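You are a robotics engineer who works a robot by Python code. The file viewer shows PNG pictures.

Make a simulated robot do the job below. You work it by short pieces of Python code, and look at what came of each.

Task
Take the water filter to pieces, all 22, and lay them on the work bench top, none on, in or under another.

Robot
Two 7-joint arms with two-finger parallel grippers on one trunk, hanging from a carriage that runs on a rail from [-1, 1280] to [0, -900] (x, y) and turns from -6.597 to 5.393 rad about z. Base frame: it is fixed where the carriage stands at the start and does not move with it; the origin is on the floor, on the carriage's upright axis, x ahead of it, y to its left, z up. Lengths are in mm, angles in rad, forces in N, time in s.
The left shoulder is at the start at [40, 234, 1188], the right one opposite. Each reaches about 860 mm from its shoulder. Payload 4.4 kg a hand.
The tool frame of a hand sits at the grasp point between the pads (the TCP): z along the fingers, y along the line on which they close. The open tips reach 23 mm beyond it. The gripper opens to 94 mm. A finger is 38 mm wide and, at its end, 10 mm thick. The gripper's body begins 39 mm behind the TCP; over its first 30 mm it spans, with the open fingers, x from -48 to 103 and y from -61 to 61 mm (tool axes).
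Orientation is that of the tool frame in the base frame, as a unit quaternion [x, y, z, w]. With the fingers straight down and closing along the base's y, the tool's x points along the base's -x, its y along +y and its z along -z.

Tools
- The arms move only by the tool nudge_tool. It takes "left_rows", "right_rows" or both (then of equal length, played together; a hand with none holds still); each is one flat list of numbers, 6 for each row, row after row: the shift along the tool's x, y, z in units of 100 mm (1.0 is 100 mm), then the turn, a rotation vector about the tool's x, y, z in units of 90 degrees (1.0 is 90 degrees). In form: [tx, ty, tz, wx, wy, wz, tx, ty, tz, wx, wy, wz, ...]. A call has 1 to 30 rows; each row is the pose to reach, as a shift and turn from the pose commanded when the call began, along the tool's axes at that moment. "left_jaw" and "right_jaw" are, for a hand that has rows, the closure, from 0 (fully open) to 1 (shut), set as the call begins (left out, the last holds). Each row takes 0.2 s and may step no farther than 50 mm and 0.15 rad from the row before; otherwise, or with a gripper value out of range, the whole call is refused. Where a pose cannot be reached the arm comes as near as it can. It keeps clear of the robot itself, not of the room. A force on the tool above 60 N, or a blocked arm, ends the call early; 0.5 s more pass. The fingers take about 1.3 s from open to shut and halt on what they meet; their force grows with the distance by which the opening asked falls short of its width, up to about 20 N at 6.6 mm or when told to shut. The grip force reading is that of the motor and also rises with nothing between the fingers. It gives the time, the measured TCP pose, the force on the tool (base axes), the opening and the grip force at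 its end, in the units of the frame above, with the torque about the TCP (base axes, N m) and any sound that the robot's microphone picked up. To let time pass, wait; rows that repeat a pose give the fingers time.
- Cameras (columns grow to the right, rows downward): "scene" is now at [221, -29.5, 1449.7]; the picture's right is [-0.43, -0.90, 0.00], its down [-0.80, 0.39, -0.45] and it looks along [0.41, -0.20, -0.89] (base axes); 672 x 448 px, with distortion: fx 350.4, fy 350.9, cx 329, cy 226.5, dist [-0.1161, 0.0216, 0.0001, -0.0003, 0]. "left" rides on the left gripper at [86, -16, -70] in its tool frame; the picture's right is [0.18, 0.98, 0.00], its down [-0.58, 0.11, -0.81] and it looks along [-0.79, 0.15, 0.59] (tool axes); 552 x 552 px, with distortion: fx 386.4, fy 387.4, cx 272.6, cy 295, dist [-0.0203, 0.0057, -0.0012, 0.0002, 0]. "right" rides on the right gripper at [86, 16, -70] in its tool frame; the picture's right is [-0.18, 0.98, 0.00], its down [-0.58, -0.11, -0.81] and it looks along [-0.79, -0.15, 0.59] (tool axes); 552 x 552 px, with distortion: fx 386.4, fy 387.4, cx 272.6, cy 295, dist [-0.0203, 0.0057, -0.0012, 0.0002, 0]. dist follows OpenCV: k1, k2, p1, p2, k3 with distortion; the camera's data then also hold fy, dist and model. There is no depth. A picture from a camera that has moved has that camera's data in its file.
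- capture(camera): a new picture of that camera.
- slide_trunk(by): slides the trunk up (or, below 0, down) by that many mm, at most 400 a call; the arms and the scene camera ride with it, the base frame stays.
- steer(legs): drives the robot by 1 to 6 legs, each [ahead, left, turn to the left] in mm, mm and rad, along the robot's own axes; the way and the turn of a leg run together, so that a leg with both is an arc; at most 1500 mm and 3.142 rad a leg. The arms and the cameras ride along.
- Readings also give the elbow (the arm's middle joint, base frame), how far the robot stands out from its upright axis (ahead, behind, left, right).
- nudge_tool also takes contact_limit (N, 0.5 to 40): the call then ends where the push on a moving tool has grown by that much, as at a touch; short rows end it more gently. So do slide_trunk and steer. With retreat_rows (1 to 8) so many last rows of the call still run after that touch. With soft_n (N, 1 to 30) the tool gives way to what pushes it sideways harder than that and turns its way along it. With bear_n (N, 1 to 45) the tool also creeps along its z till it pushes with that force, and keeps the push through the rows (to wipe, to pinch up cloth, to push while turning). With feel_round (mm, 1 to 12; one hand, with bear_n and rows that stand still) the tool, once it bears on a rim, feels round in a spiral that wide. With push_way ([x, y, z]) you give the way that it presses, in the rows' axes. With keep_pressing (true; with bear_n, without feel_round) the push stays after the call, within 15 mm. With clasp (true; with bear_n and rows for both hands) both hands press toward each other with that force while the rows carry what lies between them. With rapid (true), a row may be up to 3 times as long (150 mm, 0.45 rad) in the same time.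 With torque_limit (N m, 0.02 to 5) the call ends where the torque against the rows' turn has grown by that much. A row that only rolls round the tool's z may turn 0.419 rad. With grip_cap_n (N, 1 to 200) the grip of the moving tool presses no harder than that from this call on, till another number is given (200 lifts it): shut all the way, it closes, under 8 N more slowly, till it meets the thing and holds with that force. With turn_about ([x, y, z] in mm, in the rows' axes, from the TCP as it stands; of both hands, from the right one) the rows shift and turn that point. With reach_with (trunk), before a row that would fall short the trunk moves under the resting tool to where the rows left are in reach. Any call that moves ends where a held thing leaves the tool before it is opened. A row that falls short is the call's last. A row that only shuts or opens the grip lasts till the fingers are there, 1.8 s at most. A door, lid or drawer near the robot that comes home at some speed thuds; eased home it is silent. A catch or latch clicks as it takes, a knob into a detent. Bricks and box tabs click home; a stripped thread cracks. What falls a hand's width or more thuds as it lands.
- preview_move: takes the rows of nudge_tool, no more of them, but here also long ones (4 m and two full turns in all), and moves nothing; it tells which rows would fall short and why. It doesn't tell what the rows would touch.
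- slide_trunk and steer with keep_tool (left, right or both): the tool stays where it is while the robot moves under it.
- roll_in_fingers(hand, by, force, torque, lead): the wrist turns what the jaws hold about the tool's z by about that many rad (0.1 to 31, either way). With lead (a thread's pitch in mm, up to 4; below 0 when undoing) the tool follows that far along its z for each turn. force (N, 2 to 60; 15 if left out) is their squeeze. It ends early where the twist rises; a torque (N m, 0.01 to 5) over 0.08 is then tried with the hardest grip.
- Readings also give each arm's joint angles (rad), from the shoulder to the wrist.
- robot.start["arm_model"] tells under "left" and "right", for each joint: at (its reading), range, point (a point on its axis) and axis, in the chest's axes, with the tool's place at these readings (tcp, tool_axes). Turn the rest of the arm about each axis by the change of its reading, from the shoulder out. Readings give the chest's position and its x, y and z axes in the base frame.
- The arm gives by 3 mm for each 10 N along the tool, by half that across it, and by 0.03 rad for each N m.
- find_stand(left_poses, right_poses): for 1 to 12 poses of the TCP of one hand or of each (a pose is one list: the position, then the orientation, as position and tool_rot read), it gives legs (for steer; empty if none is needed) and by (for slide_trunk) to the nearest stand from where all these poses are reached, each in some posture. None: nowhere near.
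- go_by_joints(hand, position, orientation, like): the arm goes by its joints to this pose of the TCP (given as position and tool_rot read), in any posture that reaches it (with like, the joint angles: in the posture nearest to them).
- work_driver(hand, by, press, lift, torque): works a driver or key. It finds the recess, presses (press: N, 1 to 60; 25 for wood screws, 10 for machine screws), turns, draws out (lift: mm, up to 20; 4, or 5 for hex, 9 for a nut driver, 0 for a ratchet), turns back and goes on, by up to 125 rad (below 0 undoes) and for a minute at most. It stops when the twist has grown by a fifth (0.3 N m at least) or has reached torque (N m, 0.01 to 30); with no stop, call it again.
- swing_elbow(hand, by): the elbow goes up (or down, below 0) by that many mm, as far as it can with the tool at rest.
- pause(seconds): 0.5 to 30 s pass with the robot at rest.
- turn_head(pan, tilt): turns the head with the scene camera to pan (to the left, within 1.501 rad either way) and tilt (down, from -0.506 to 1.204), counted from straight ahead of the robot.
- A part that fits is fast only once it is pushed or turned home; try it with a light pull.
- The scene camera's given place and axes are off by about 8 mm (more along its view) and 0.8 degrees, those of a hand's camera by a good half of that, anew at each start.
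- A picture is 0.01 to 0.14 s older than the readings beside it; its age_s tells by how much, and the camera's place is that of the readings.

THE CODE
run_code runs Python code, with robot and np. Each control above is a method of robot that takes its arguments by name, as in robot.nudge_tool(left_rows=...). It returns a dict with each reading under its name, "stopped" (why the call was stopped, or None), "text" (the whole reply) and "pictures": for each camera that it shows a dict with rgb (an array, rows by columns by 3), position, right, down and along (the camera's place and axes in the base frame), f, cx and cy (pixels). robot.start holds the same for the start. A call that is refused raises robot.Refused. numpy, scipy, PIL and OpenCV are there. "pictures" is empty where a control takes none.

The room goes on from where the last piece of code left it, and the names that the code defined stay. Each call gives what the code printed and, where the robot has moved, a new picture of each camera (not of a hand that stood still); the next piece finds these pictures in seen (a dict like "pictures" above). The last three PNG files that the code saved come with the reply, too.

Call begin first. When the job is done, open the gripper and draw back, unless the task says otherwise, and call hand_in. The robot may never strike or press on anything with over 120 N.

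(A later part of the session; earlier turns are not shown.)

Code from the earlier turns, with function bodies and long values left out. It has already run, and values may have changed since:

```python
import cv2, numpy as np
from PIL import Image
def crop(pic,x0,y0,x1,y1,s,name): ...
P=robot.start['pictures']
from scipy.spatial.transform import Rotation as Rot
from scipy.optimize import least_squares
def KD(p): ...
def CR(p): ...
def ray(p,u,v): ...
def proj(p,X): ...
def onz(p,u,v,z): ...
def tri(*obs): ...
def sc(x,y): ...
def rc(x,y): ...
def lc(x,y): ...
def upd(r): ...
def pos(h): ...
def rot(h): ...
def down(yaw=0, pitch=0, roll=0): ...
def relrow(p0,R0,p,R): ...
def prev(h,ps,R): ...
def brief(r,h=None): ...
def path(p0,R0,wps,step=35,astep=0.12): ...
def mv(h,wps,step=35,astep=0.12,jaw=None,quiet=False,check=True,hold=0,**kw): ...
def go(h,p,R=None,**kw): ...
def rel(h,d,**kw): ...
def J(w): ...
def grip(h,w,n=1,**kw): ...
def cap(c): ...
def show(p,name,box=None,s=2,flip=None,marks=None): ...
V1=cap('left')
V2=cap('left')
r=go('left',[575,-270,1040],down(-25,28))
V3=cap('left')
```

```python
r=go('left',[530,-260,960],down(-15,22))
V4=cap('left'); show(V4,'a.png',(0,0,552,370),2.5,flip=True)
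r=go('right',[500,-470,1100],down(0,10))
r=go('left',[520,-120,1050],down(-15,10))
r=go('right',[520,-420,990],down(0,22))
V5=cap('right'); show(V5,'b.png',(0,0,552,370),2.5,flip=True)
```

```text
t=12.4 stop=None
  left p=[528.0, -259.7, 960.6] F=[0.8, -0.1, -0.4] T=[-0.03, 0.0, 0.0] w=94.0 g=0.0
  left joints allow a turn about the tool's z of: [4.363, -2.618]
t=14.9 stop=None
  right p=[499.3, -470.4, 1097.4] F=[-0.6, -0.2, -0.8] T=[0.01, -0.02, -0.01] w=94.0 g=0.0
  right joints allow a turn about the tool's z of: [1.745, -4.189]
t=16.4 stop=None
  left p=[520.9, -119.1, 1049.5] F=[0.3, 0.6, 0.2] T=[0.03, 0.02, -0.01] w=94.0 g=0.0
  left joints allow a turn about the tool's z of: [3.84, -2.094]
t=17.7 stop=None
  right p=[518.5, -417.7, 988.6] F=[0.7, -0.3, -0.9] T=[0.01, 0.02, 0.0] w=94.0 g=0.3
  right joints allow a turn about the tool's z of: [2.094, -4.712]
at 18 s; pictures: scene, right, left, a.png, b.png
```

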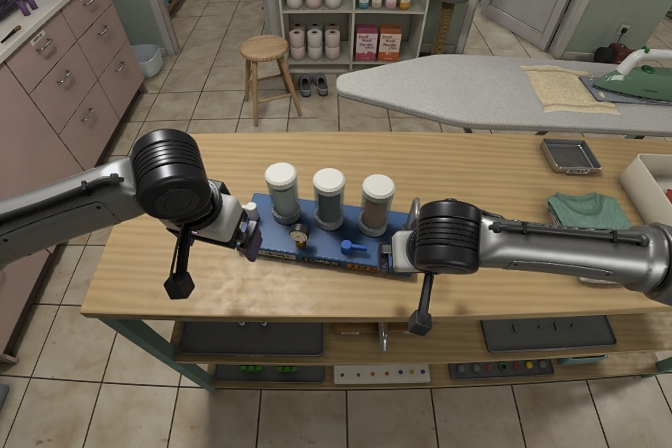

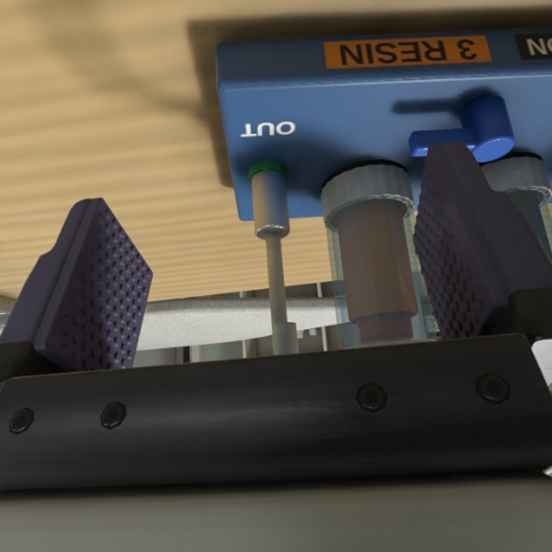

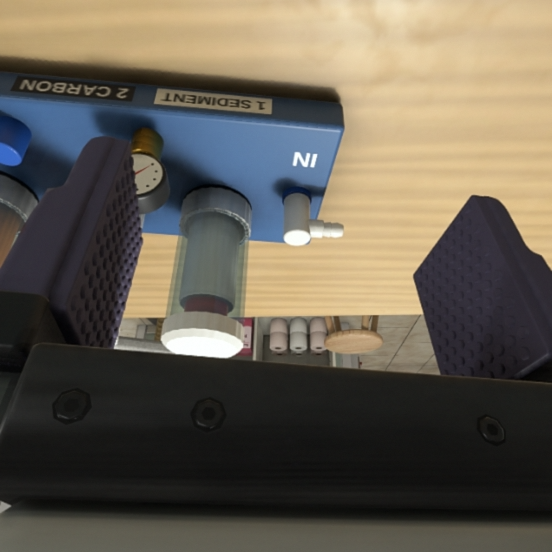

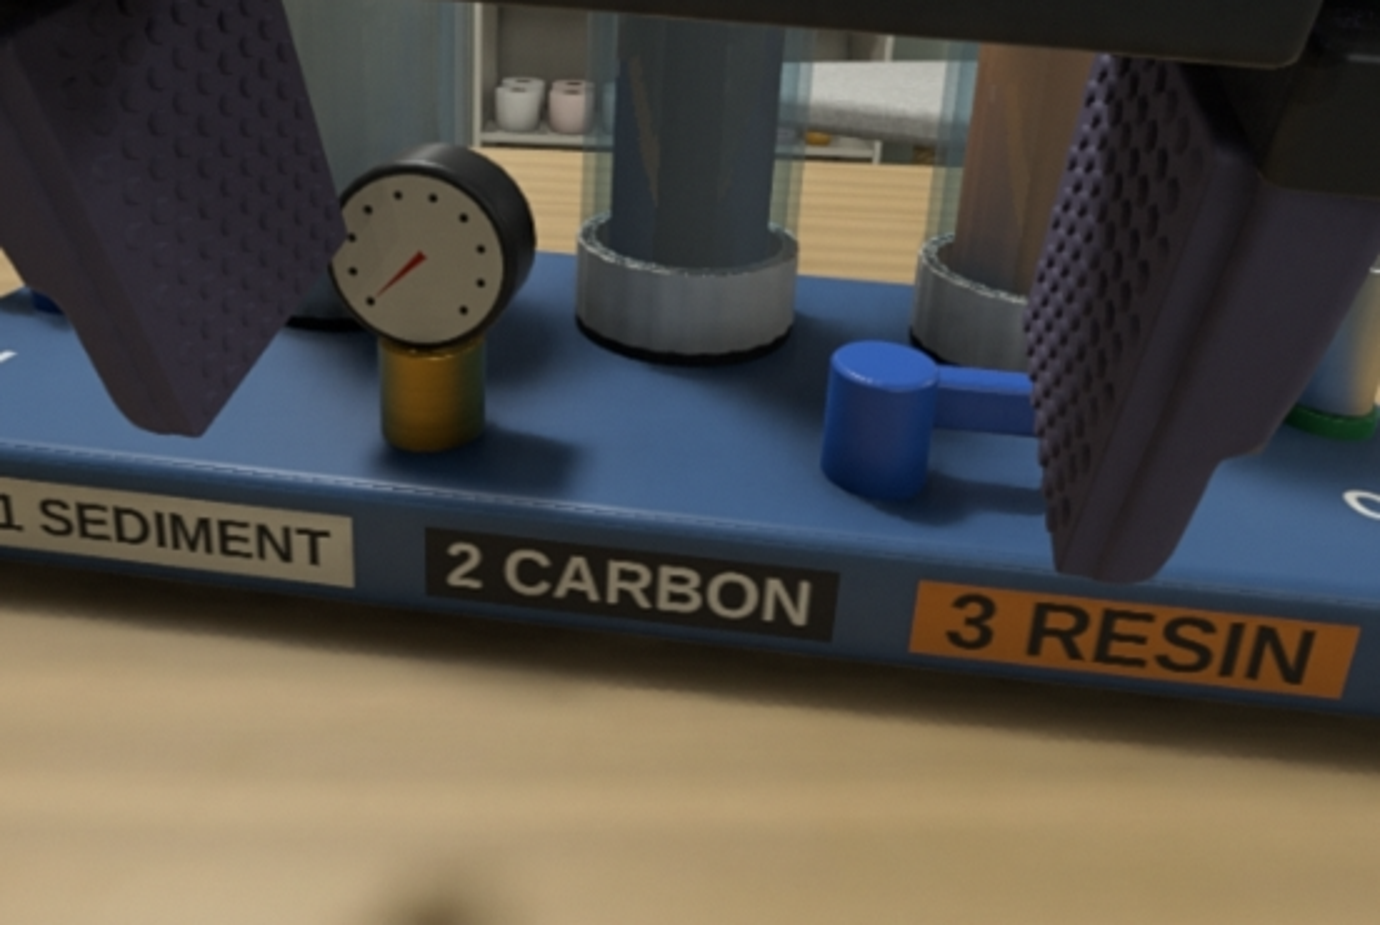

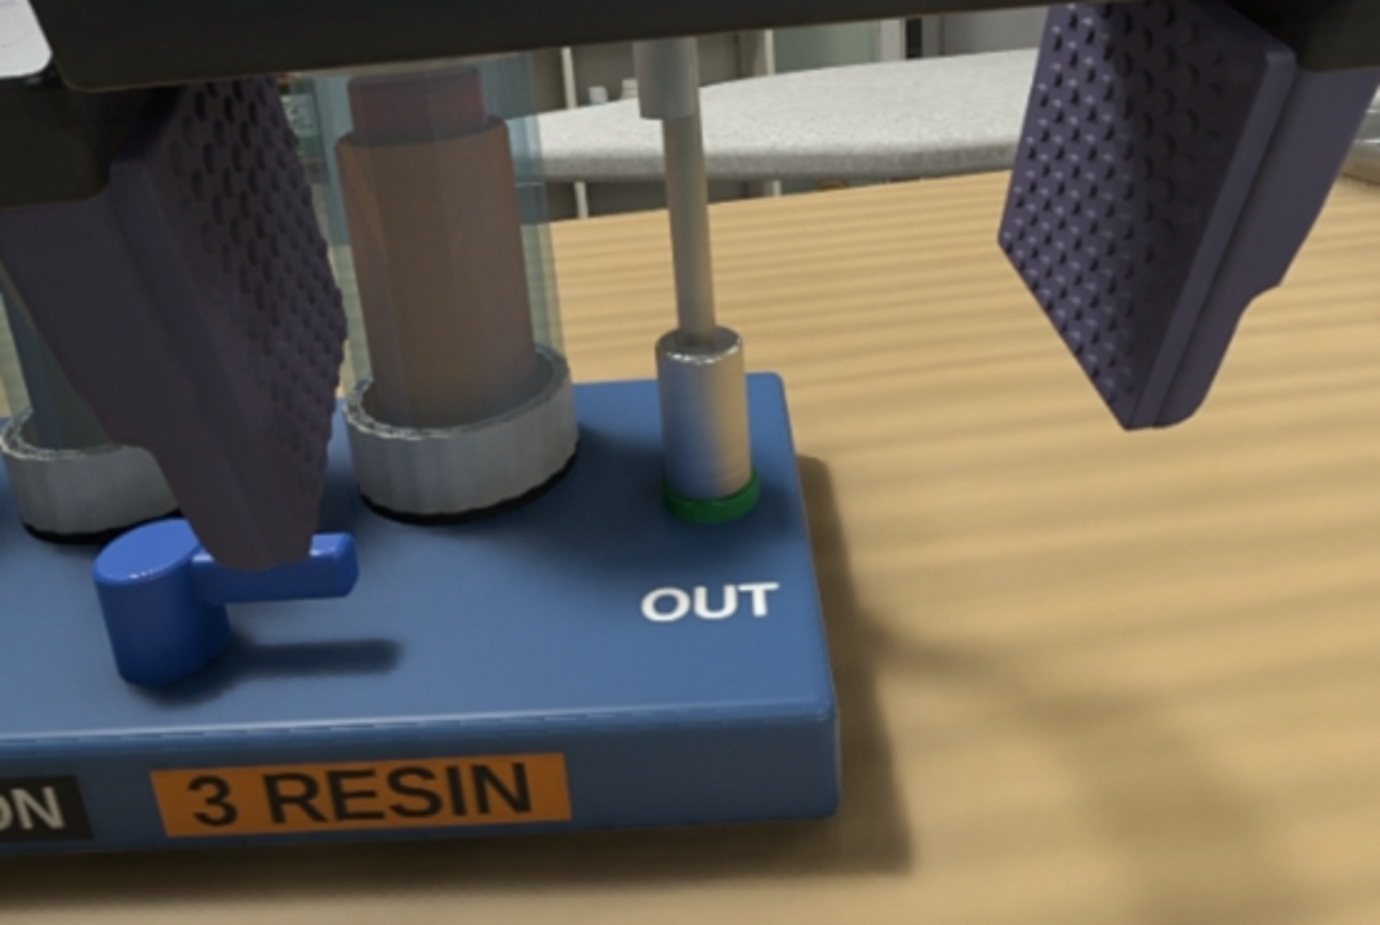

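```python
VL=[V1,V2,V3,V4,seen['left'],P['left']]; VR=[V5,P['right']]
def view(h,T,yaw,pitch,z,el=55):
    R=down(yaw,pitch); c=R.apply([86,-16 if h=='left' else 16,-70])
    camz=z+c[2]; d=(camz-T[2])/np.tan(np.radians(el-pitch))
    ya=np.radians(yaw+(8 if h=='left' else -8))
    cam=np.array([T[0]-d*np.cos(ya),T[1]-d*np.sin(ya),camz])
    return cam-c,R
go('right',[520,-450,1080],down(0,10),quiet=True)
for yaw,pit,z in [(0,0,1075),(45,0,1075),(85,0,1075),(-40,0,1075),(-15,-15,1100),(0,20,1070)]:
    p,R=view('right',[580,-425,882],yaw,pit,z)
    try:
        go('right',p,R,quiet=True); VR.append(cap('right')); print(p,pos('right'))
    except RuntimeError: pass
go('right',[480,-600,1120],down(0,0),quiet=True)
for yaw,pit,z in [(0,0,1075),(-45,0,1075),(-85,0,1075),(40,0,1075),(15,-15,1100),(0,20,1070)]:
    p,R=view('left',[635,-110,882],yaw,pit,z)
    try:
        go('left',p,R,quiet=True); VL.append(cap('left')); print(p,pos('left'))
    except RuntimeError: pass
def mosaic(L,name,n=3):
    ims=[p['rgb'][:370][::-1,::-1] for p in L]
    while len(ims)%n: ims.append(np.zeros_like(ims[0]))
    Image.fromarray(np.vstack([np.hstack(ims[i:i+n]) for i in range(0,len(ims),n)])).save(name)
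mosaic(VR[2:],'a.png'); mosaic(VL[6:],'b.png')
```

```text
[ 483.6 -415.4 1075. ] [ 482.7 -415.9 1077.4]
[ 505.1 -486.3 1075. ] [ 503.8 -484.3 1073.6]
[ 562.  -520.2 1075. ] [ 562.  -520.7 1074.7]
[ 512.4 -355.7 1075. ] [ 513.  -356.2 1075. ]
[ 535.4 -413.5 1100. ] [ 535.6 -412.6 1100.1]
[ 367.4 -396.4 1070. ] [ 367.  -395.6 1070.4]
[ 538.6 -119.6 1075. ] [ 538.7 -120.5 1076.5]
[ 560.1  -48.7 1075. ] [ 561.5  -51.5 1072.7]
[ 617.   -14.8 1075. ] [ 616.6  -14.4 1074.9]
[ 567.4 -179.3 1075. ] [ 567.9 -177.9 1074.9]
[ 590.4 -121.5 1100. ] [ 590.7 -122.8 1100.5]
[ 422.4 -138.6 1070. ] [ 422.3 -138.6 1068.2]
at 45 s; pictures: scene, right, left, a.png, b.png
```

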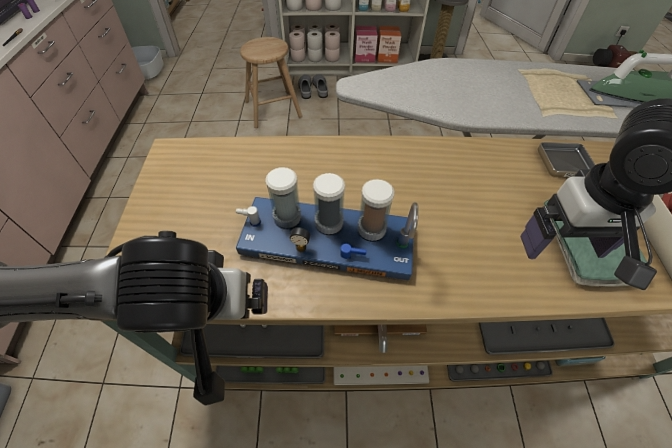

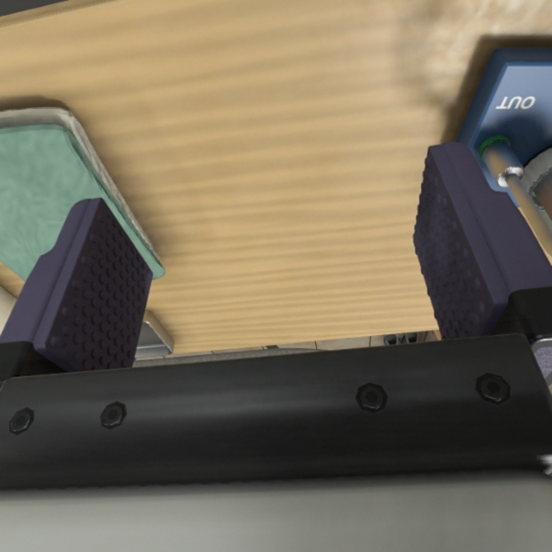

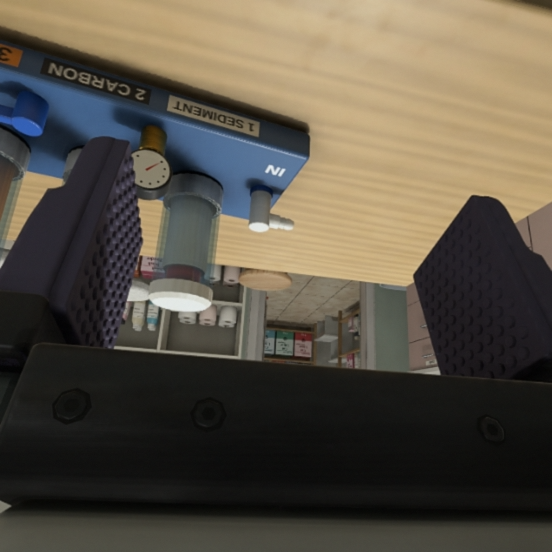

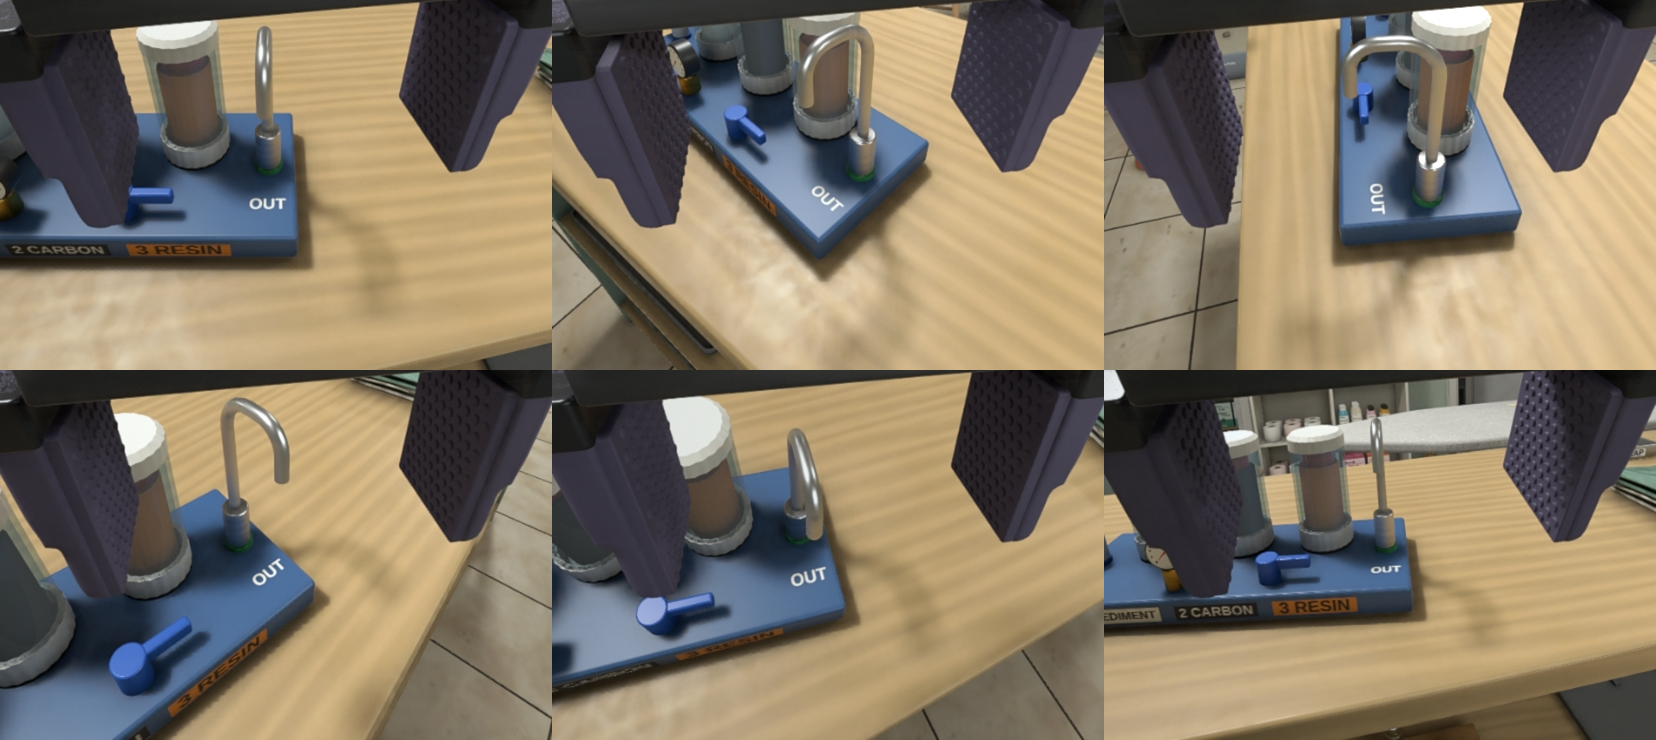

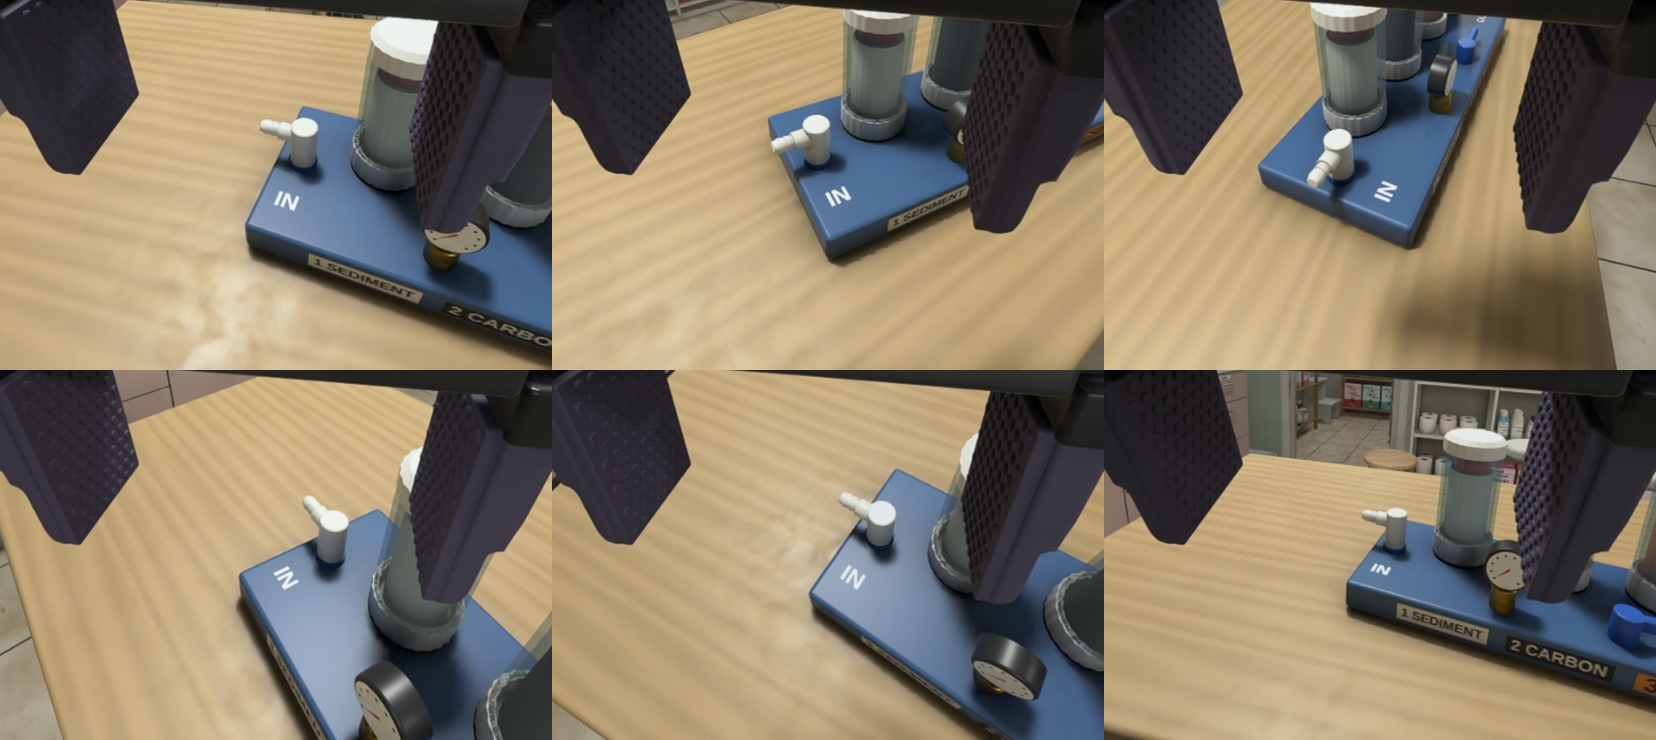

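```python
def mo(L,X,Y,n=3):
    j,i=int(X//552),int(Y//370); return (L[i*n+j],551-(X-j*552),369-(Y-i*370))
XO,e=tri(*[mo(VR[2:],*a) for a in [(267,204),(827,198),(1377,198),(268,572),(808,575),(1385,569)]]);print(XO,e)
XI,e=tri(*[mo(VL[6:],*a) for a in [(286,201),(838,196),(1386,190),(286,577),(852,576),(1380,569)]]);print(XI,e)
XR,e=tri(*[mo(VR[2:],*a) for a in [(179,250),(748,187),(220,672),(1314,606)]]);print(XR,e)
XS,e=tri(*[mo(VL[6:],*a) for a in [(363,278),(1442,623)]],(V1,552-826/2.5-.5,350-489/2.5-.5));print(XS,e)
ex=(XO-XI);ex[2]=0;ex/=np.linalg.norm(ex); ey=np.cross([0,0,1],ex); ez=np.array([0,0,1.]); print(ex*100,np.degrees(np.arctan2(ex[1],ex[0])))
def patch(p,X,a,b,w,h,res=0.25):
    gx,gy=np.meshgrid(np.arange(-w,w+1e-6,res),np.arange(-h,h+1e-6,res))
    W=X+gx[...,None]*a-gy[...,None]*b
    uv=proj(p,W.reshape(-1,3)).reshape(gx.shape+(2,)).astype(np.float32)
    return cv2.remap(p['rgb'],uv[...,0],uv[...,1],cv2.INTER_CUBIC)
XC=(XR+XS)/2
feats={'IN':(XI,ex,ey,13,10,V1),'OUT':(XO,ex,ey,18,10,VR[5]),'RES':(XR,ex,ez,42,9,V5),'SED':(XS,ex,ez,42,9,V1),'CAR':(XC,ex,ez,42,9,V4)}
OBS=[]
for nm,(X,a,b,w,h,ref) in feats.items():
    T=cv2.cvtColor(patch(ref,X,a,b,w,h),cv2.COLOR_RGB2GRAY)
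    for hh,L in(('left',VL),('right',VR)):
        for i,p in enumerate(L):
            uv=proj(p,X)[0]
            if not(10<uv[0]<542 and 10<uv[1]<340): continue
            vd=X-p['position']; vd/=np.linalg.norm(vd)
            if -vd@np.cross(a,b)<0.35: continue
            I=cv2.cvtColor(patch(p,X,a,b,w+14,h+14),cv2.COLOR_RGB2GRAY)
            m=cv2.matchTemplate(I,T,cv2.TM_CCOEFF_NORMED); _,mx,_,loc=cv2.minMaxLoc(m)
            dx,dy=loc[0]*.25-14,-(loc[1]*.25-14)
            if mx>0.75:
                OBS.append((nm,hh,p,proj(p,X+dx*a+dy*b)[0])); print(nm,hh,i,round(mx,2),dx,dy)
```

```text
[ 581.  -424.7  885.7] [2.  2.5 3.6 2.  2.3 1.2]
[ 634.6 -111.3  888.2] [3.  3.6 6.4 3.4 3.  1.2]
[ 562.5 -355.1  870.2] [1.  1.5 2.5 2.2]
[ 591.1 -171.3  874.8] [1.2 1.6 0.9]
[-16.9 -98.6   0. ] -99.70339212222157
IN left 0 1.0 0.0 -0.0
IN left 4 0.99 2.25 0.25
IN left 5 0.98 4.0 1.0
IN left 6 0.99 1.5 -1.75
IN left 7 0.99 2.25 5.25
IN left 8 0.99 5.25 7.25
IN left 9 0.99 4.5 -3.0
IN left 10 0.99 2.5 -2.5
IN left 11 0.98 3.5 -1.0
OUT right 0 0.99 -2.0 4.75
OUT right 1 0.96 -0.5 0.5
OUT right 2 0.99 0.0 0.75
OUT right 3 0.94 -1.5 4.75
OUT right 4 0.97 -2.75 5.25
OUT right 5 1.0 0.0 -0.0
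OUT right 6 0.99 0.0 -1.25
OUT right 7 0.97 1.25 3.5
RES left 3 0.76 -4.5 -1.0
RES right 0 1.0 0.0 -0.0
RES right 1 0.81 0.25 -5.5
RES right 2 0.9 1.0 -5.25
RES right 5 0.78 3.0 -8.25
RES right 7 0.95 3.25 -1.5
SED left 0 1.0 0.0 -0.0
SED left 4 0.96 1.0 0.75
SED left 6 0.96 0.5 -2.0
SED left 7 0.75 -5.5 11.5
SED left 11 0.96 2.25 -0.75
CAR left 3 1.0 0.0 -0.0
CAR left 4 0.92 4.25 1.25
CAR left 11 0.95 5.25 -0.25
CAR right 2 0.78 9.25 -1.25
CAR right 7 0.78 12.25 0.75
at 45 s; pictures: none, as the robot has not moved
```

```python
CAL={'left':np.zeros(6),'right':np.zeros(6)}
def fix(p,h,c=None):
    c=CAL[h] if c is None else c
    q=dict(p); M=CR(p); U,_,Vt=np.linalg.svd(M); M=U@Vt
    q['position']=np.array(p['position'])+M@c[:3]
    M2=M@Rot.from_rotvec(c[3:]).as_matrix()
    q['right'],q['down'],q['along']=M2.T
    return q
names=list(feats)
def res(x,obs):
    c={'left':x[:6],'right':x[6:12]}; X={n:x[12+3*i:15+3*i] for i,n in enumerate(names)}
    o=[]
    for nm,h,p,uv in obs: o+=list((proj(fix(p,h,c[h]),X[nm])[0]-uv)/0.8)
    for h in c: o+=list(c[h][:3]/3.0)+list(c[h][3:]/0.006)
    o+=[(X['IN'][2]-X['OUT'][2])/0.3,(X['SED'][2]-X['RES'][2])/0.7]
    return np.array(o)
x0=np.concatenate([np.zeros(12)]+[feats[n][0] for n in names])
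s=least_squares(res,x0,args=(OBS,),loss='soft_l1',x_scale='jac')
rr=res(s.x,OBS)[:2*len(OBS)].reshape(-1,2)*.8
for o,r_ in zip(OBS,rr): print(o[0],o[1],r_,end='; ')
O2=[o for o,r_ in zip(OBS,rr) if np.linalg.norm(r_)<3]
s=least_squares(res,s.x,args=(O2,),loss='soft_l1',x_scale='jac')
print();print(s.x[:3],np.degrees(s.x[3:6])*10,s.x[6:9],np.degrees(s.x[9:12])*10); print(s.x[12:].reshape(-1,3))
print(np.sqrt(np.diag(np.linalg.inv(s.jac.T@s.jac))))
CAL['left']=s.x[:6];CAL['right']=s.x[6:12]
FX={n:s.x[12+3*i:15+3*i] for i,n in enumerate(names)}
```

```text
IN left [-0.3 -0.6]; IN left [1.6 0.8]; IN left [-0.8 -0.7]; IN left [-0.8  1.2]; IN left [-0. -1.]; IN left [ 0.5 -0. ]; IN left [ 1.  -0.8]; IN left [-0.5  0.1]; IN left [0.8 1.1]; OUT right [-1.2 -0.1]; OUT right [-1.6  0.1]; OUT right [-0.1  1.2]; OUT right [ 0.4 -0.7]; OUT right [0.7 0.6]; OUT right [ 0.3 -0.6]; OUT right [0.5 1.4]; OUT right [ 0.6 -0.5]; RES left [-0.   0.6]; RES right [-0.2 -0.3]; RES right [-1.5 -0.2]; RES right [-0.   0.8]; RES right [-0.3 -1.2]; RES right [0.9 0.2]; SED left [-0.7 -1. ]; SED left [1.4 0.4]; SED left [-1.5  0.7]; SED left [-0.1 -1.2]; SED left [0.7 0.1]; CAR left [-0.5  0. ]; CAR left [-0.2 -1.1]; CAR left [0.7 0.7]; CAR right [-0.4  0.6]; CAR right [ 1.2 -0.4]; 
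[-9.6  1.1  3. ] [1.4 4.4 4.7] [-0.2  0.1 -0.3] [-4.2  6.7 -0.2]
[[ 634.9 -119.2  890.3]
 [ 583.  -421.8  890.4]
 [ 560.3 -354.3  874.2]
 [ 593.7 -178.3  874.4]
 [ 574.8 -270.8  876.4]]
[1.2 1.3 1.4 0.  0.  0.  1.2 1.5 1.7 0.  0.  0.  0.5 0.5 1.3 0.5 0.6 1.2 0.7 0.7 1.1 0.7 0.7 1.1 1.1 0.7 1.1]
at 45 s; pictures: none, as the robot has not moved
```

```python
def intool(h,p,u,v,z):
    q=fix(p,h); o,d=ray(q,u,v); Ri=rot(h).inv(); o=Ri.apply(o-pos(h)); d=Ri.apply(d); return o+d*(z-o[2])/d[2]
pl,pr=cap('left'),cap('right'); upd(robot.pause(seconds=0.5))
def fl(X,Y,H=370): return 552-X/2.5-.5,H-Y/2.5-.5
print(intool('left',pl,*fl(200,435),23),intool('left',pl,*fl(1056,570),23),intool('left',pl,*fl(346,235),23),intool('left',pl,*fl(1025,320),23))
print(intool('right',pr,*fl(1127,429),23),intool('right',pr,*fl(308,558),23),intool('right',pr,*fl(999,240),23),intool('right',pr,*fl(346,325),23))
FL_=[fix(p,'left') for p in VL]; FR_=[fix(p,'right') for p in VR]
v1,v2,v3,v4=FL_[:4]; v5=FR_[0]
print('inlet top',tri((v1,*fl(667,85,350)),(v2,*fl(259,628)),mo(FL_[6:],304,127),mo(FL_[6:],817,124),mo(FL_[6:],1339,138),mo(FL_[6:],333,521),mo(FL_[6:],881,513)))
print('inlet tip',tri((v1,*fl(548,93,350)),(v2,*fl(98,647)),mo(FL_[6:],261,126),mo(FL_[6:],774,146),mo(FL_[6:],1317,183),mo(FL_[6:],308,499)))
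print('gauge c',tri((v4,*fl(419,257)),mo(FL_[6:],1505,569),mo(FL_[6:],1006,680)))
print('valve top',tri((v4,*fl(884,362)),mo(FR_[2:],737,113),mo(FR_[2:],130,660),mo(FR_[2:],652,613),mo(FR_[2:],1267,558),mo(FR_[2:],1365,90)))
print('valve tip',tri((v5,*fl(353,545)),mo(FR_[2:],173,193),mo(FR_[2:],764,136),mo(FR_[2:],188,622),mo(FR_[2:],712,597),mo(FR_[2:],1310,558)))
print('spout sleeve top',tri((v5,*fl(700,342)),(v3,*fl(1268,677)),mo(FR_[2:],864,135),mo(FR_[2:],1432,160),mo(FR_[2:],235,508),mo(FR_[2:],1384,513)))
print('spout end',tri(mo(FR_[2:],807,104),mo(FR_[2:],1351,95),mo(FR_[2:],282,480),mo(FR_[2:],814,535)))
print('spout top',tri(mo(FR_[2:],838,32),mo(FR_[2:],1394,43),mo(FR_[2:],252,407),mo(FR_[2:],1376,423)))
print('cap1',tri((v2,*fl(604,266)),mo(FL_[6:],1476,443),(FL_[4],202,341)))
print('cap2',tri((v3,*fl(583,268)),(v2,*fl(1040,310))))
```

```text
[19.4 47.  23. ] [ 19.3 -52.   23. ] [-19.   47.6  23. ] [-18.3 -51.9  23. ]
[ 19.  -47.3  23. ] [19.1 48.4 23. ] [-18.  -47.4  23. ] [-17.3  48.5  23. ]
inlet top (array([ 672.9, -123.9,  931.7]), array([0.8, 0.9, 1.1, 0.4, 0.8, 0.9, 0.5]))
inlet tip (array([678.1, -88.4, 922.2]), array([1.3, 1.4, 1.4, 1.9, 2.3, 3.6]))
gauge c (array([ 601.9, -223. ,  930.1]), array([0.5, 1. , 1.3]))
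valve top (array([ 594.1, -313.4,  912.4]), array([1.7, 0.9, 1.4, 3.6, 0.3, 2.8]))
valve tip (array([ 586.6, -352. ,  910.9]), array([1.2, 1.1, 2. , 1.4, 1.3, 1.2]))
spout sleeve top (array([ 620.5, -429.5,  930. ]), array([1.1, 1.4, 0.5, 0.6, 1.6, 1.1]))
spout end (array([ 565.8, -419.3,  993.5]), array([1.2, 1. , 0.5, 2.2]))
spout top (array([ 592.4, -424.6, 1030.9]), array([1.5, 1. , 0.3, 0.4]))
cap1 (array([ 680.9, -192.7, 1011.1]), array([2.1, 2.8, 0.7]))
cap2 (array([ 674. , -281.1, 1011.1]), array([1.4, 1.4]))
at 46 s; pictures: scene
```

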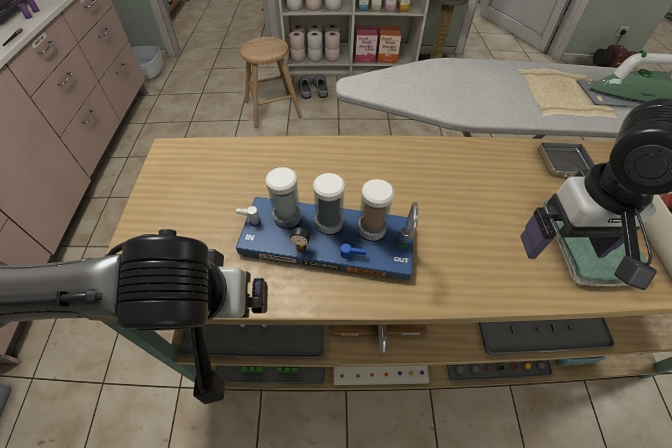

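```python
FO=[]
for h,p,pts in(('left',pl,[((200,435),(1,1)),((1056,570),(1,-1)),((346,235),(-1,1)),((1025,320),(-1,-1))]),('right',pr,[((1127,429),(1,-1)),((308,558),(1,1)),((999,240),(-1,-1)),((346,325),(-1,1))])):
    for uv,sg in pts: FO.append((h,p,pos(h),rot(h),np.array(fl(*uv)),sg))
def res2(x):
    o=list(res(x[:-3],O2)); a,b,c_=x[-3:]
    c={'left':x[:6],'right':x[6:12]}
    for h,p,p0,R0,uv,sg in FO:
        X=p0+R0.apply([a*sg[0],b*sg[1],c_]); o+=list((proj(fix(p,h,c[h]),X)[0]-uv)/1.2)
    o+=[(a-19)/1,(b-47.5)/1,(c_-23)/0.5]
    return np.array(o)
s2=least_squares(res2,np.r_[s.x,19,47.5,23],loss='soft_l1',x_scale='jac')
x=s2.x;print(x[:3],np.degrees(x[3:6])*10,x[6:9],np.degrees(x[9:12])*10); print(x[12:].reshape(-1,3)); print(res2(x)[-19:], np.std(res2(x)[:2*len(O2)]))
CAL['left']=x[:6];CAL['right']=x[6:12]
FX={n:x[12+3*i:15+3*i] for i,n in enumerate(names)}
FL_=[fix(p,'left') for p in VL]; FR_=[fix(p,'right') for p in VR]
v1,v2,v3,v4=FL_[:4]; v5=FR_[0]
def snap(h): return fix(cap(h),h) if h in CAL else cap(h)
# silhouettes of vertical cylinders: tangent rays
def fitcyl(obs,x0,r0):
    def f(x):
        o=[]
        for p,u,v in obs:
            c,d=ray(p,u,v); n=np.array([-d[1],d[0]]); n/=np.linalg.norm(n)
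            o.append(abs(n@(x[:2]-c[:2]))-x[2])
        return o
    s=least_squares(f,[x0[0],x0[1],r0]); return s.x,np.array(s.fun)
print('h1',fitcyl([(v2,*fl(464,290)),(v2,*fl(744,300)),(v3,*fl(290,660)),(v2,*fl(446,760)),(v2,*fl(708,730)),(v1,*fl(806,170,350)),(v1,*fl(1014,170,350)),mo(FL_[6:],842,112),mo(FL_[6:],907,112),mo(FL_[6:],1323,112),mo(FL_[6:],1387,112)],(684,-192),29))
print('h2',fitcyl([(v3,*fl(443,290)),(v3,*fl(722,300)),(v3,*fl(428,740)),(v3,*fl(688,740)),(v4,*fl(577,280)),(v4,*fl(797,280)),(v2,*fl(898,340)),(v2,*fl(847,780)),(v2,*fl(1137,850)),mo(FR_[2:],738,72),mo(FR_[2:],792,72)],(670,-280),29))
print('h3',fitcyl([(v3,*fl(861,290)),(v3,*fl(815,720)),(v3,*fl(1068,750)),(v5,*fl(347,440)),(v5,*fl(575,410)),mo(FR_[2:],161,140),mo(FR_[2:],229,140),mo(FR_[2:],794,112),mo(FR_[2:],857,112),mo(FR_[2:],1408,128),mo(FR_[2:],1474,128)],(655,-368),29))
print('inlet',fitcyl([(v1,*fl(632,150,350)),(v1,*fl(705,150,350)),(v2,*fl(205,740)),(v2,*fl(310,700)),mo(FL_[6:],805,145),mo(FL_[6:],830,145),mo(FL_[6:],1352,155)],(673,-122),9))
print('spout',fitcyl([(v5,*fl(659,400)),(v5,*fl(747,400)),(v3,*fl(1203,740)),(v3,*fl(1311,770)),mo(FR_[2:],1417,180),mo(FR_[2:],1444,180),mo(FR_[2:],224,525),mo(FR_[2:],249,520)],(620,-430),9))
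print('gauge stem',fitcyl([(v4,*fl(380,390)),(v4,*fl(485,390)),mo(FL_[6:],1428,103),mo(FL_[6:],1452,103),mo(FL_[6:],1490,600),mo(FL_[6:],1514,602)],(608,-223),9))
print('valve',fitcyl([(v4,*fl(825,420)),(v4,*fl(932,440)),(v5,*fl(106,630)),(v5,*fl(228,630)),mo(FR_[2:],111,670),mo(FR_[2:],153,675),mo(FR_[2:],727,125)],(594,-313),10))
```

```text
[-6.2  1.6  4.4] [ 2.5 -0.7  3.7] [-1.   1.3 -2.8] [-3.8  7.9  2.5]
[[ 635.  -118.7  890.5]
 [ 582.9 -421.4  890.5]
 [ 560.9 -353.   873.8]
 [ 594.1 -177.5  874.2]
 [ 574.5 -269.3  877.4]
 [  18.9   49.2   23.1]]
[ 0.5  0.3  0.7  0.4  0.1 -0.4  0.7  0.6 -0.4  0.3 -0.  -0.7 -0.2 -0.2 -0.1 -0.1 -0.1  1.7  0.2] 1.1916189826131358
h1 (array([ 684. , -191.2,   29.2]), array([-0.3, -0.2, -0.4, -0.8,  0.5,  0.4, -1. , -0.4,  0.5,  1. ,  0.6]))
h2 (array([ 666.2, -279.1,   28.8]), array([-0.1, -0.1, -0.2,  0.5,  0.5, -0.3,  0.2, -0. ,  0.3, -0.5, -0.3]))
h3 (array([ 654.1, -367.9,   29.5]), array([-1.3, -1.2,  0.3,  1.3, -0.6,  1. , -0.9,  0.3,  0.6, -0.7,  1.3]))
inlet (array([ 673.9, -123.2,   10.2]), array([ 1.1, -0.6, -0.6,  0.7, -0.5,  0.1, -0.2]))
spout (array([ 621.2, -429. ,   10.4]), array([ 1.1, -0.6, -0.3,  0.5, -0.7,  0.4, -0.7,  0.3]))
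gauge stem (array([ 608.3, -223.7,   10.4]), array([ 1. , -1.2,  1.5,  0.6, -2.1,  0.2]))
valve (array([ 593.6, -311.2,    9.8]), array([ 0.6,  0.7,  1.1, -0.2, -1. , -0.4, -0.9]))
at 46 s; pictures: none, as the robot has not moved
```

```python
H1=np.array([684,-191.]);H2=np.array([668.5,-279.5]);H3=np.array([653.5,-368.]);ZT=890
def goto(h,p,R=None,tol=0.8,**kw):
    R=rot(h) if R is None else R
    q=kw.pop('quiet',False)
    r=go(h,p,R,quiet=True,**kw)
    for i in range(2):
        if r['stopped']: break
        if np.linalg.norm(pos(h)-np.array(p))>tol or (rot(h).inv()*R).magnitude()>0.008:
            r=go(h,p,R,quiet=True,**kw)
    if not q: brief(r,h)
    return r
r=mv('left',[([560,-150,1080],down(-10))],quiet=True)
r=goto('left',[*H1,1070],down(-10),jaw=J(78))
r=goto('left',[*H1,1010],down(-10),contact_limit=5)
print(r['text'])
show(snap('left'),'a.png',(0,0,552,370),2,flip=True)
```

```text
t=48.2 stop=None
  left p=[684.6, -191.4, 1070.0] F=[0.4, -0.1, 0.6] T=[0.01, -0.01, 0.0] w=77.8 g=0.2
  left joints allow a turn about the tool's z of: [3.491, -2.443]
t=52.6 stop=None
  left p=[683.2, -189.7, 1008.8] F=[-0.3, -0.3, -0.2] T=[0.04, 0.03, -0.02] w=77.8 g=0.1
  left joints allow a turn about the tool's z of: [3.491, -2.443]
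time_s: 52.6
left_position: [683.2, -189.7, 1008.8]
left_tool_rot: [0.089, 0.996, -0.001, 0.002]
left_force: [-0.3, -0.3, -0.2]
left_torque: [0.04, 0.03, -0.02]
left_width: 77.8
left_finger_force: 0.1
left_joint angles: [1.473, 0.178, -1.487, 0.862, 1.456, -1.555, 0.496]
left_elbow: [410.0, -12.3, 1177.2]
right_position: [480.1, -603.4, 1119.1]
right_tool_rot: [-0.002, 1.0, 0.0, -0.001]
right_force: [-0.2, -0.5, 0.7]
right_torque: [0.04, -0.02, -0.02]
right_width: 94.0
right_finger_force: 0.1
right_joint angles: [1.723, 1.07, -1.567, 1.923, 1.689, -1.676, 0.864]
right_elbow: [247.5, -829.9, 1243.0]
left joints allow a turn about the tool's z of: [3.491, -2.443]
trunk travel left (down, up): [-346.0, 424.0]
robot x, y, heading: [1.7, -285.0, 0.011]
stands out: [739.0, 94.0, 344.0, 618.0]
chest position: [-0.2, -283.8, 1212.3]
chest axes: [[1.0, 0.0067, 0.0], [-0.0067, 1.0, 0.0001], [0.0, -0.0001, 1.0]]
head pan, tilt: [0.0, 0.949]
at 53 s; pictures: scene, left, a.png
```

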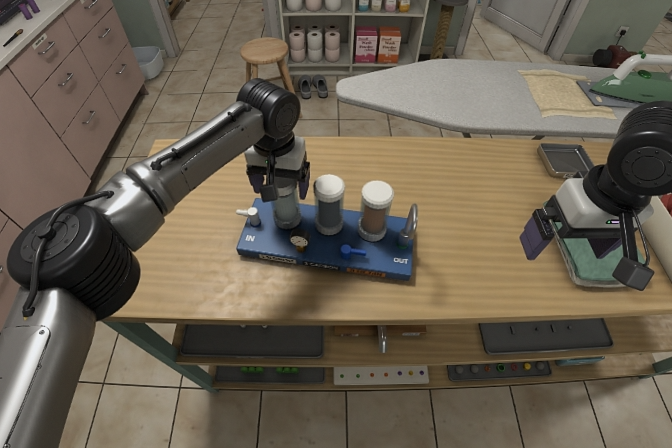

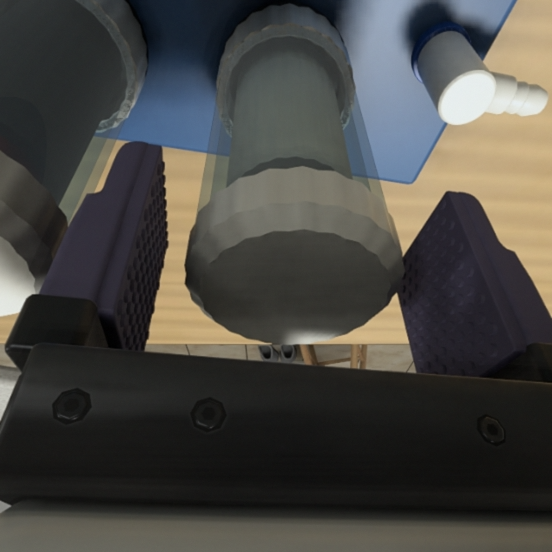

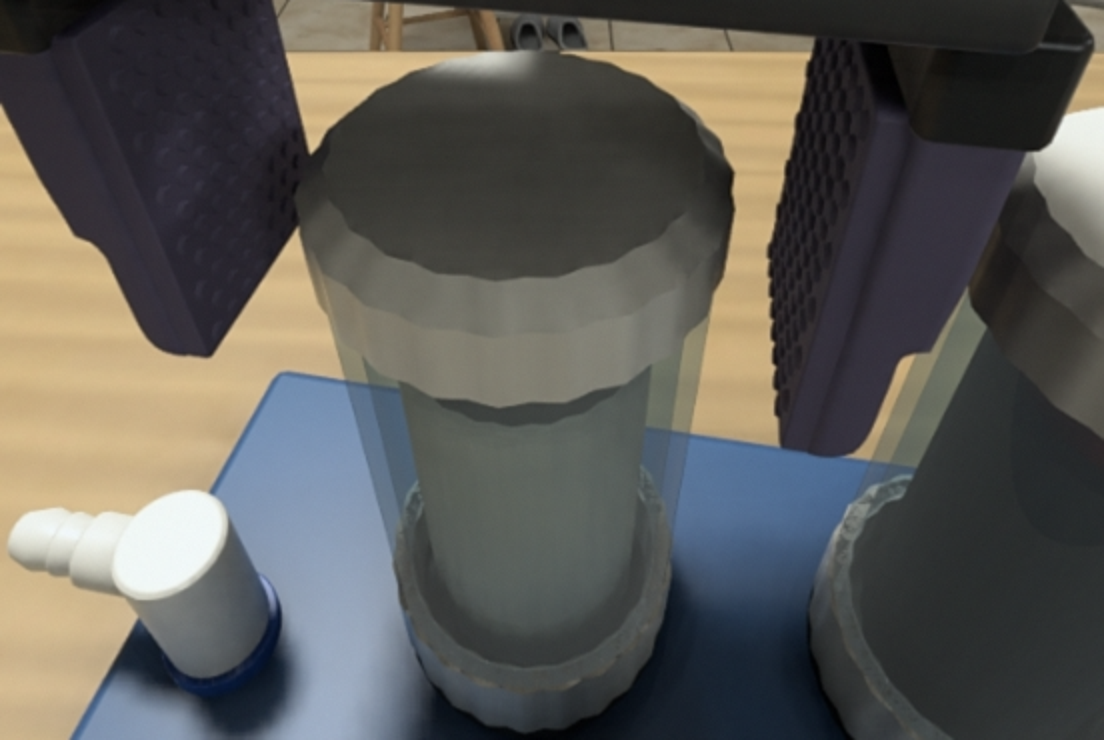

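```python
def f2(X,Y,s=2,H=370): return 552-X/s-.5,H-Y/s-.5
def circ(p,pts,z=None,r=None,z0=950):
    def f(x):
        zz=z if z is not None else x[2]; rr=r if r is not None else x[2]
        return [np.linalg.norm(onz(p,u,v,zz)[:2]-x[:2])-rr for u,v in pts]
    c=np.mean([onz(p,u,v,z or z0) for u,v in pts],0)
    s=least_squares(f,[c[0],c[1],20 if z is not None else z0]); return s.x,np.round(s.fun,1)
p=fix(seen['left'],'left')
pts=[f2(*a) for a in[(298,205),(734,190),(320,262),(400,316),(500,336),(600,322),(680,280),(722,230)]]
print(circ(p,pts,r=29,z0=1010)); print(circ(p,pts,z=1011))
r=grip('left',0,n=2)
r=upd(robot.pause(seconds=0.5));brief(r,'left')
```

```text
(array([ 685.1, -192.6, 1011.7]), array([ 0. ,  0.2, -0.1, -0.1,  0.2,  0.1, -0.2, -0.2]))
(array([ 685.9, -192.5,   29.3]), array([ 0. ,  0.2, -0.1, -0.1,  0.2,  0.1, -0.2, -0.2]))
t=53.9 stop=None
  left p=[684.7, -191.3, 1008.8] F=[0.8, -2.8, 1.2] T=[-0.02, 0.01, 0.03] w=57.9 g=19.8
  left joints allow a turn about the tool's z of: [3.491, -2.443]
t=54.4 stop=None
  left p=[684.7, -191.3, 1008.8] F=[0.5, -2.4, 0.0] T=[0.02, -0.01, 0.01] w=57.9 g=19.6
at 54 s; pictures: scene, left
```

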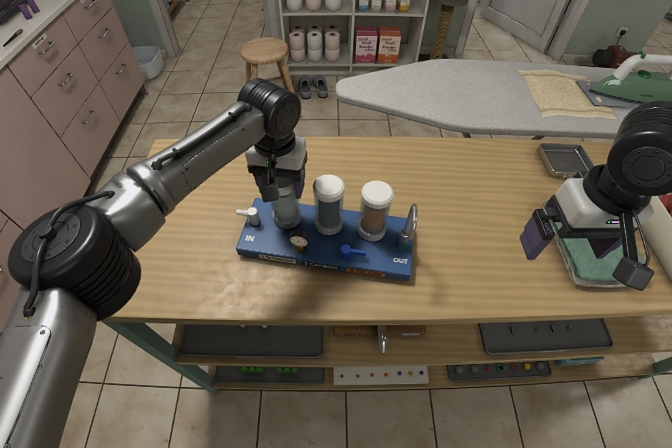

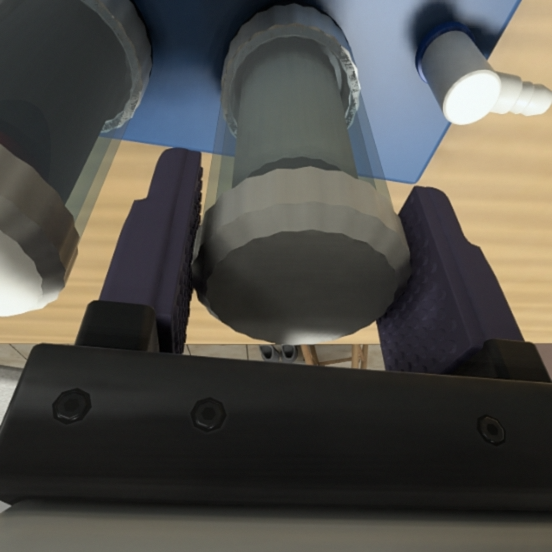

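```python
def step(h,d=(0,0,0),yaw=0,n=1,hold=0,quiet=False,**kw):
    R0=rot(h); rows=[]
    for i in list(range(1,n+1))+[n]*hold:
        rows+=list(R0.inv().apply(np.array(d,float)*i/n)/100)+[0,0,-yaw*i/n/90]
    r=upd(robot.nudge_tool(**{h+'_rows':[float(x) for x in rows]},**kw))
    if not quiet or r['stopped']: brief(r,h)
    return r
def yawof(h):
    x=rot(h).apply([-1,0,0]); return np.degrees(np.arctan2(x[1],x[0]))
step('left',(0,-1,0),hold=2)
step('left',(0,0,2),n=2,hold=2)
step('left',(0,0,-2),n=1,hold=2)
for i in range(3):
    r=step('left',yaw=4,n=2,hold=2,torque_limit=0.6); print(yawof('left'))
    if r['stopped']: break
```

```text
t=55.1 stop=None
  left p=[684.7, -191.3, 1008.8] F=[0.3, -1.3, 0.1] T=[-0.02, -0.04, -0.01] w=57.9 g=20.4
  left joints allow a turn about the tool's z of: [3.491, -2.443]
t=56.0 stop=None
  left p=[684.7, -191.3, 1008.8] F=[1.6, -0.5, -5.0] T=[-0.04, -0.1, -0.05] w=57.9 g=19.8
  left joints allow a turn about the tool's z of: [3.491, -2.443]
t=56.7 stop=None
  left p=[684.7, -191.3, 1008.8] F=[0.7, 0.3, 1.0] T=[-0.1, -0.01, -0.07] w=57.9 g=20.4
  left joints allow a turn about the tool's z of: [3.491, -2.443]
t=58.0 stop=None
  left p=[684.7, -191.4, 1008.8] F=[0.7, 0.3, 1.4] T=[0.01, 0.01, -0.25] w=57.9 g=20.0
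  left joints allow a turn about the tool's z of: [3.491, -2.443]
-6.537458465021407
t=59.3 stop=None
  left p=[684.7, -191.4, 1008.8] F=[0.8, 0.3, -0.6] T=[-0.03, -0.12, -0.24] w=57.9 g=20.4
  left joints allow a turn about the tool's z of: [3.491, -2.269]
-2.4056113285612915
t=60.2 stop=None
  left p=[684.7, -191.5, 1008.8] F=[0.9, -0.7, 0.7] T=[0.02, 0.0, -0.21] w=57.9 g=19.9
  left joints allow a turn about the tool's z of: [3.665, -2.269]
1.6046351223134685
at 60 s; pictures: scene, left
```

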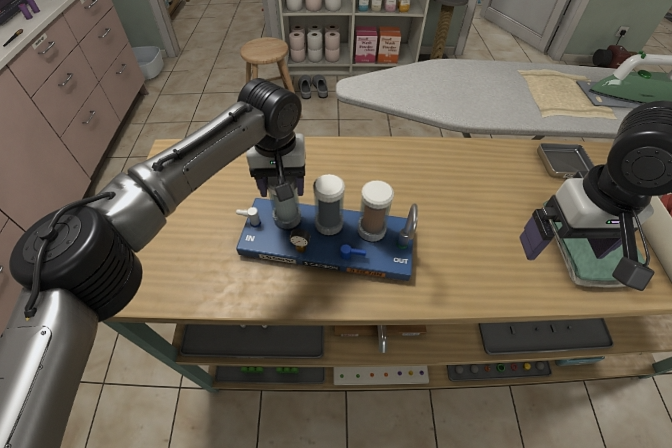

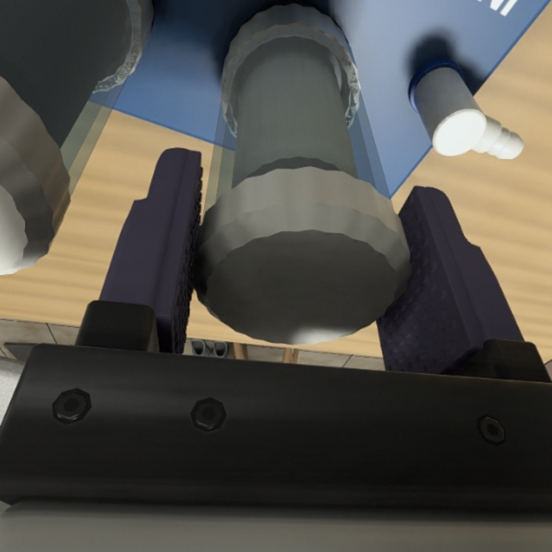

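```python
def pr1(r,h): print('%s yaw %.1f p %s F %s Tz %.2f w %.1f %s %s'%(h,yawof(h),r[h+'_position'],r[h+'_force'],r[h+'_torque'][2],r[h+'_width'],r['stopped'] or '',[l for l in r['text'].split('\n') if 'sound' in l or 'heard' in l] or ''))
for i in range(6):
    r=step('left',(0,0,0.2),yaw=15,n=3,hold=2,torque_limit=0.5,quiet=True); pr1(r,'left')
    if r['stopped']: break
```

```text
left yaw 17.0 p [684.7, -191.7, 1008.9] F [1.6, -2.9, -1.1] Tz -0.12 w 57.9  
left yaw 31.9 p [684.4, -191.2, 1008.7] F [1.5, -2.3, 0.4] Tz -0.07 w 57.9  
left yaw 47.1 p [684.6, -191.3, 1008.8] F [1.2, -2.9, 0.0] Tz -0.06 w 57.9  
left yaw 61.8 p [684.6, -191.4, 1008.9] F [3.7, -3.6, -0.2] Tz -0.01 w 57.9  
left yaw 76.9 p [684.6, -191.4, 1009.0] F [5.8, -4.2, 0.0] Tz -0.05 w 57.9  
left yaw 92.1 p [684.8, -191.4, 1009.1] F [4.4, -3.9, 0.7] Tz -0.07 w 57.9
at 67 s; pictures: scene, left
```

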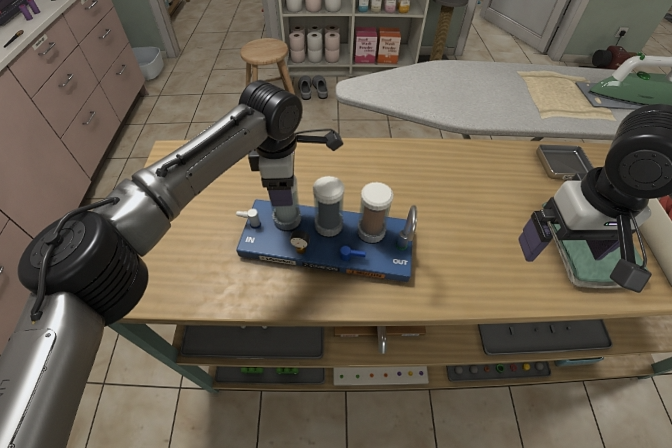

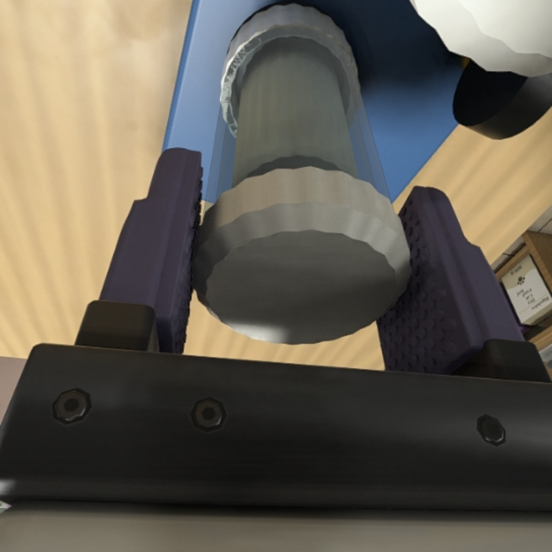

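```python
r=step('left',(1,-1,2),n=2,hold=2,quiet=True); pr1(r,'left')
r=step('left',(0,0,-1.5),n=1,hold=2,quiet=True); pr1(r,'left')
r=upd(robot.roll_in_fingers(hand='left',by=-6.3,force=15,lead=-2.5)); brief(r,'left'); print(yawof('left'))
```

```text
left yaw 92.1 p [684.8, -191.4, 1009.1] F [-1.3, -1.0, -2.9] Tz 0.00 w 57.9  
left yaw 91.9 p [684.8, -191.4, 1009.1] F [-1.8, -0.8, -2.2] Tz 0.01 w 57.9  
t=99.8 stop=None
  left p=[683.8, -190.8, 1012.7] F=[0.0, -0.3, 0.2] T=[0.01, -0.02, -0.01] w=73.2 g=0.0
  fingers rolled: -6.301 | strokes: 3
92.91632050097924
at 100 s; pictures: scene, left
```

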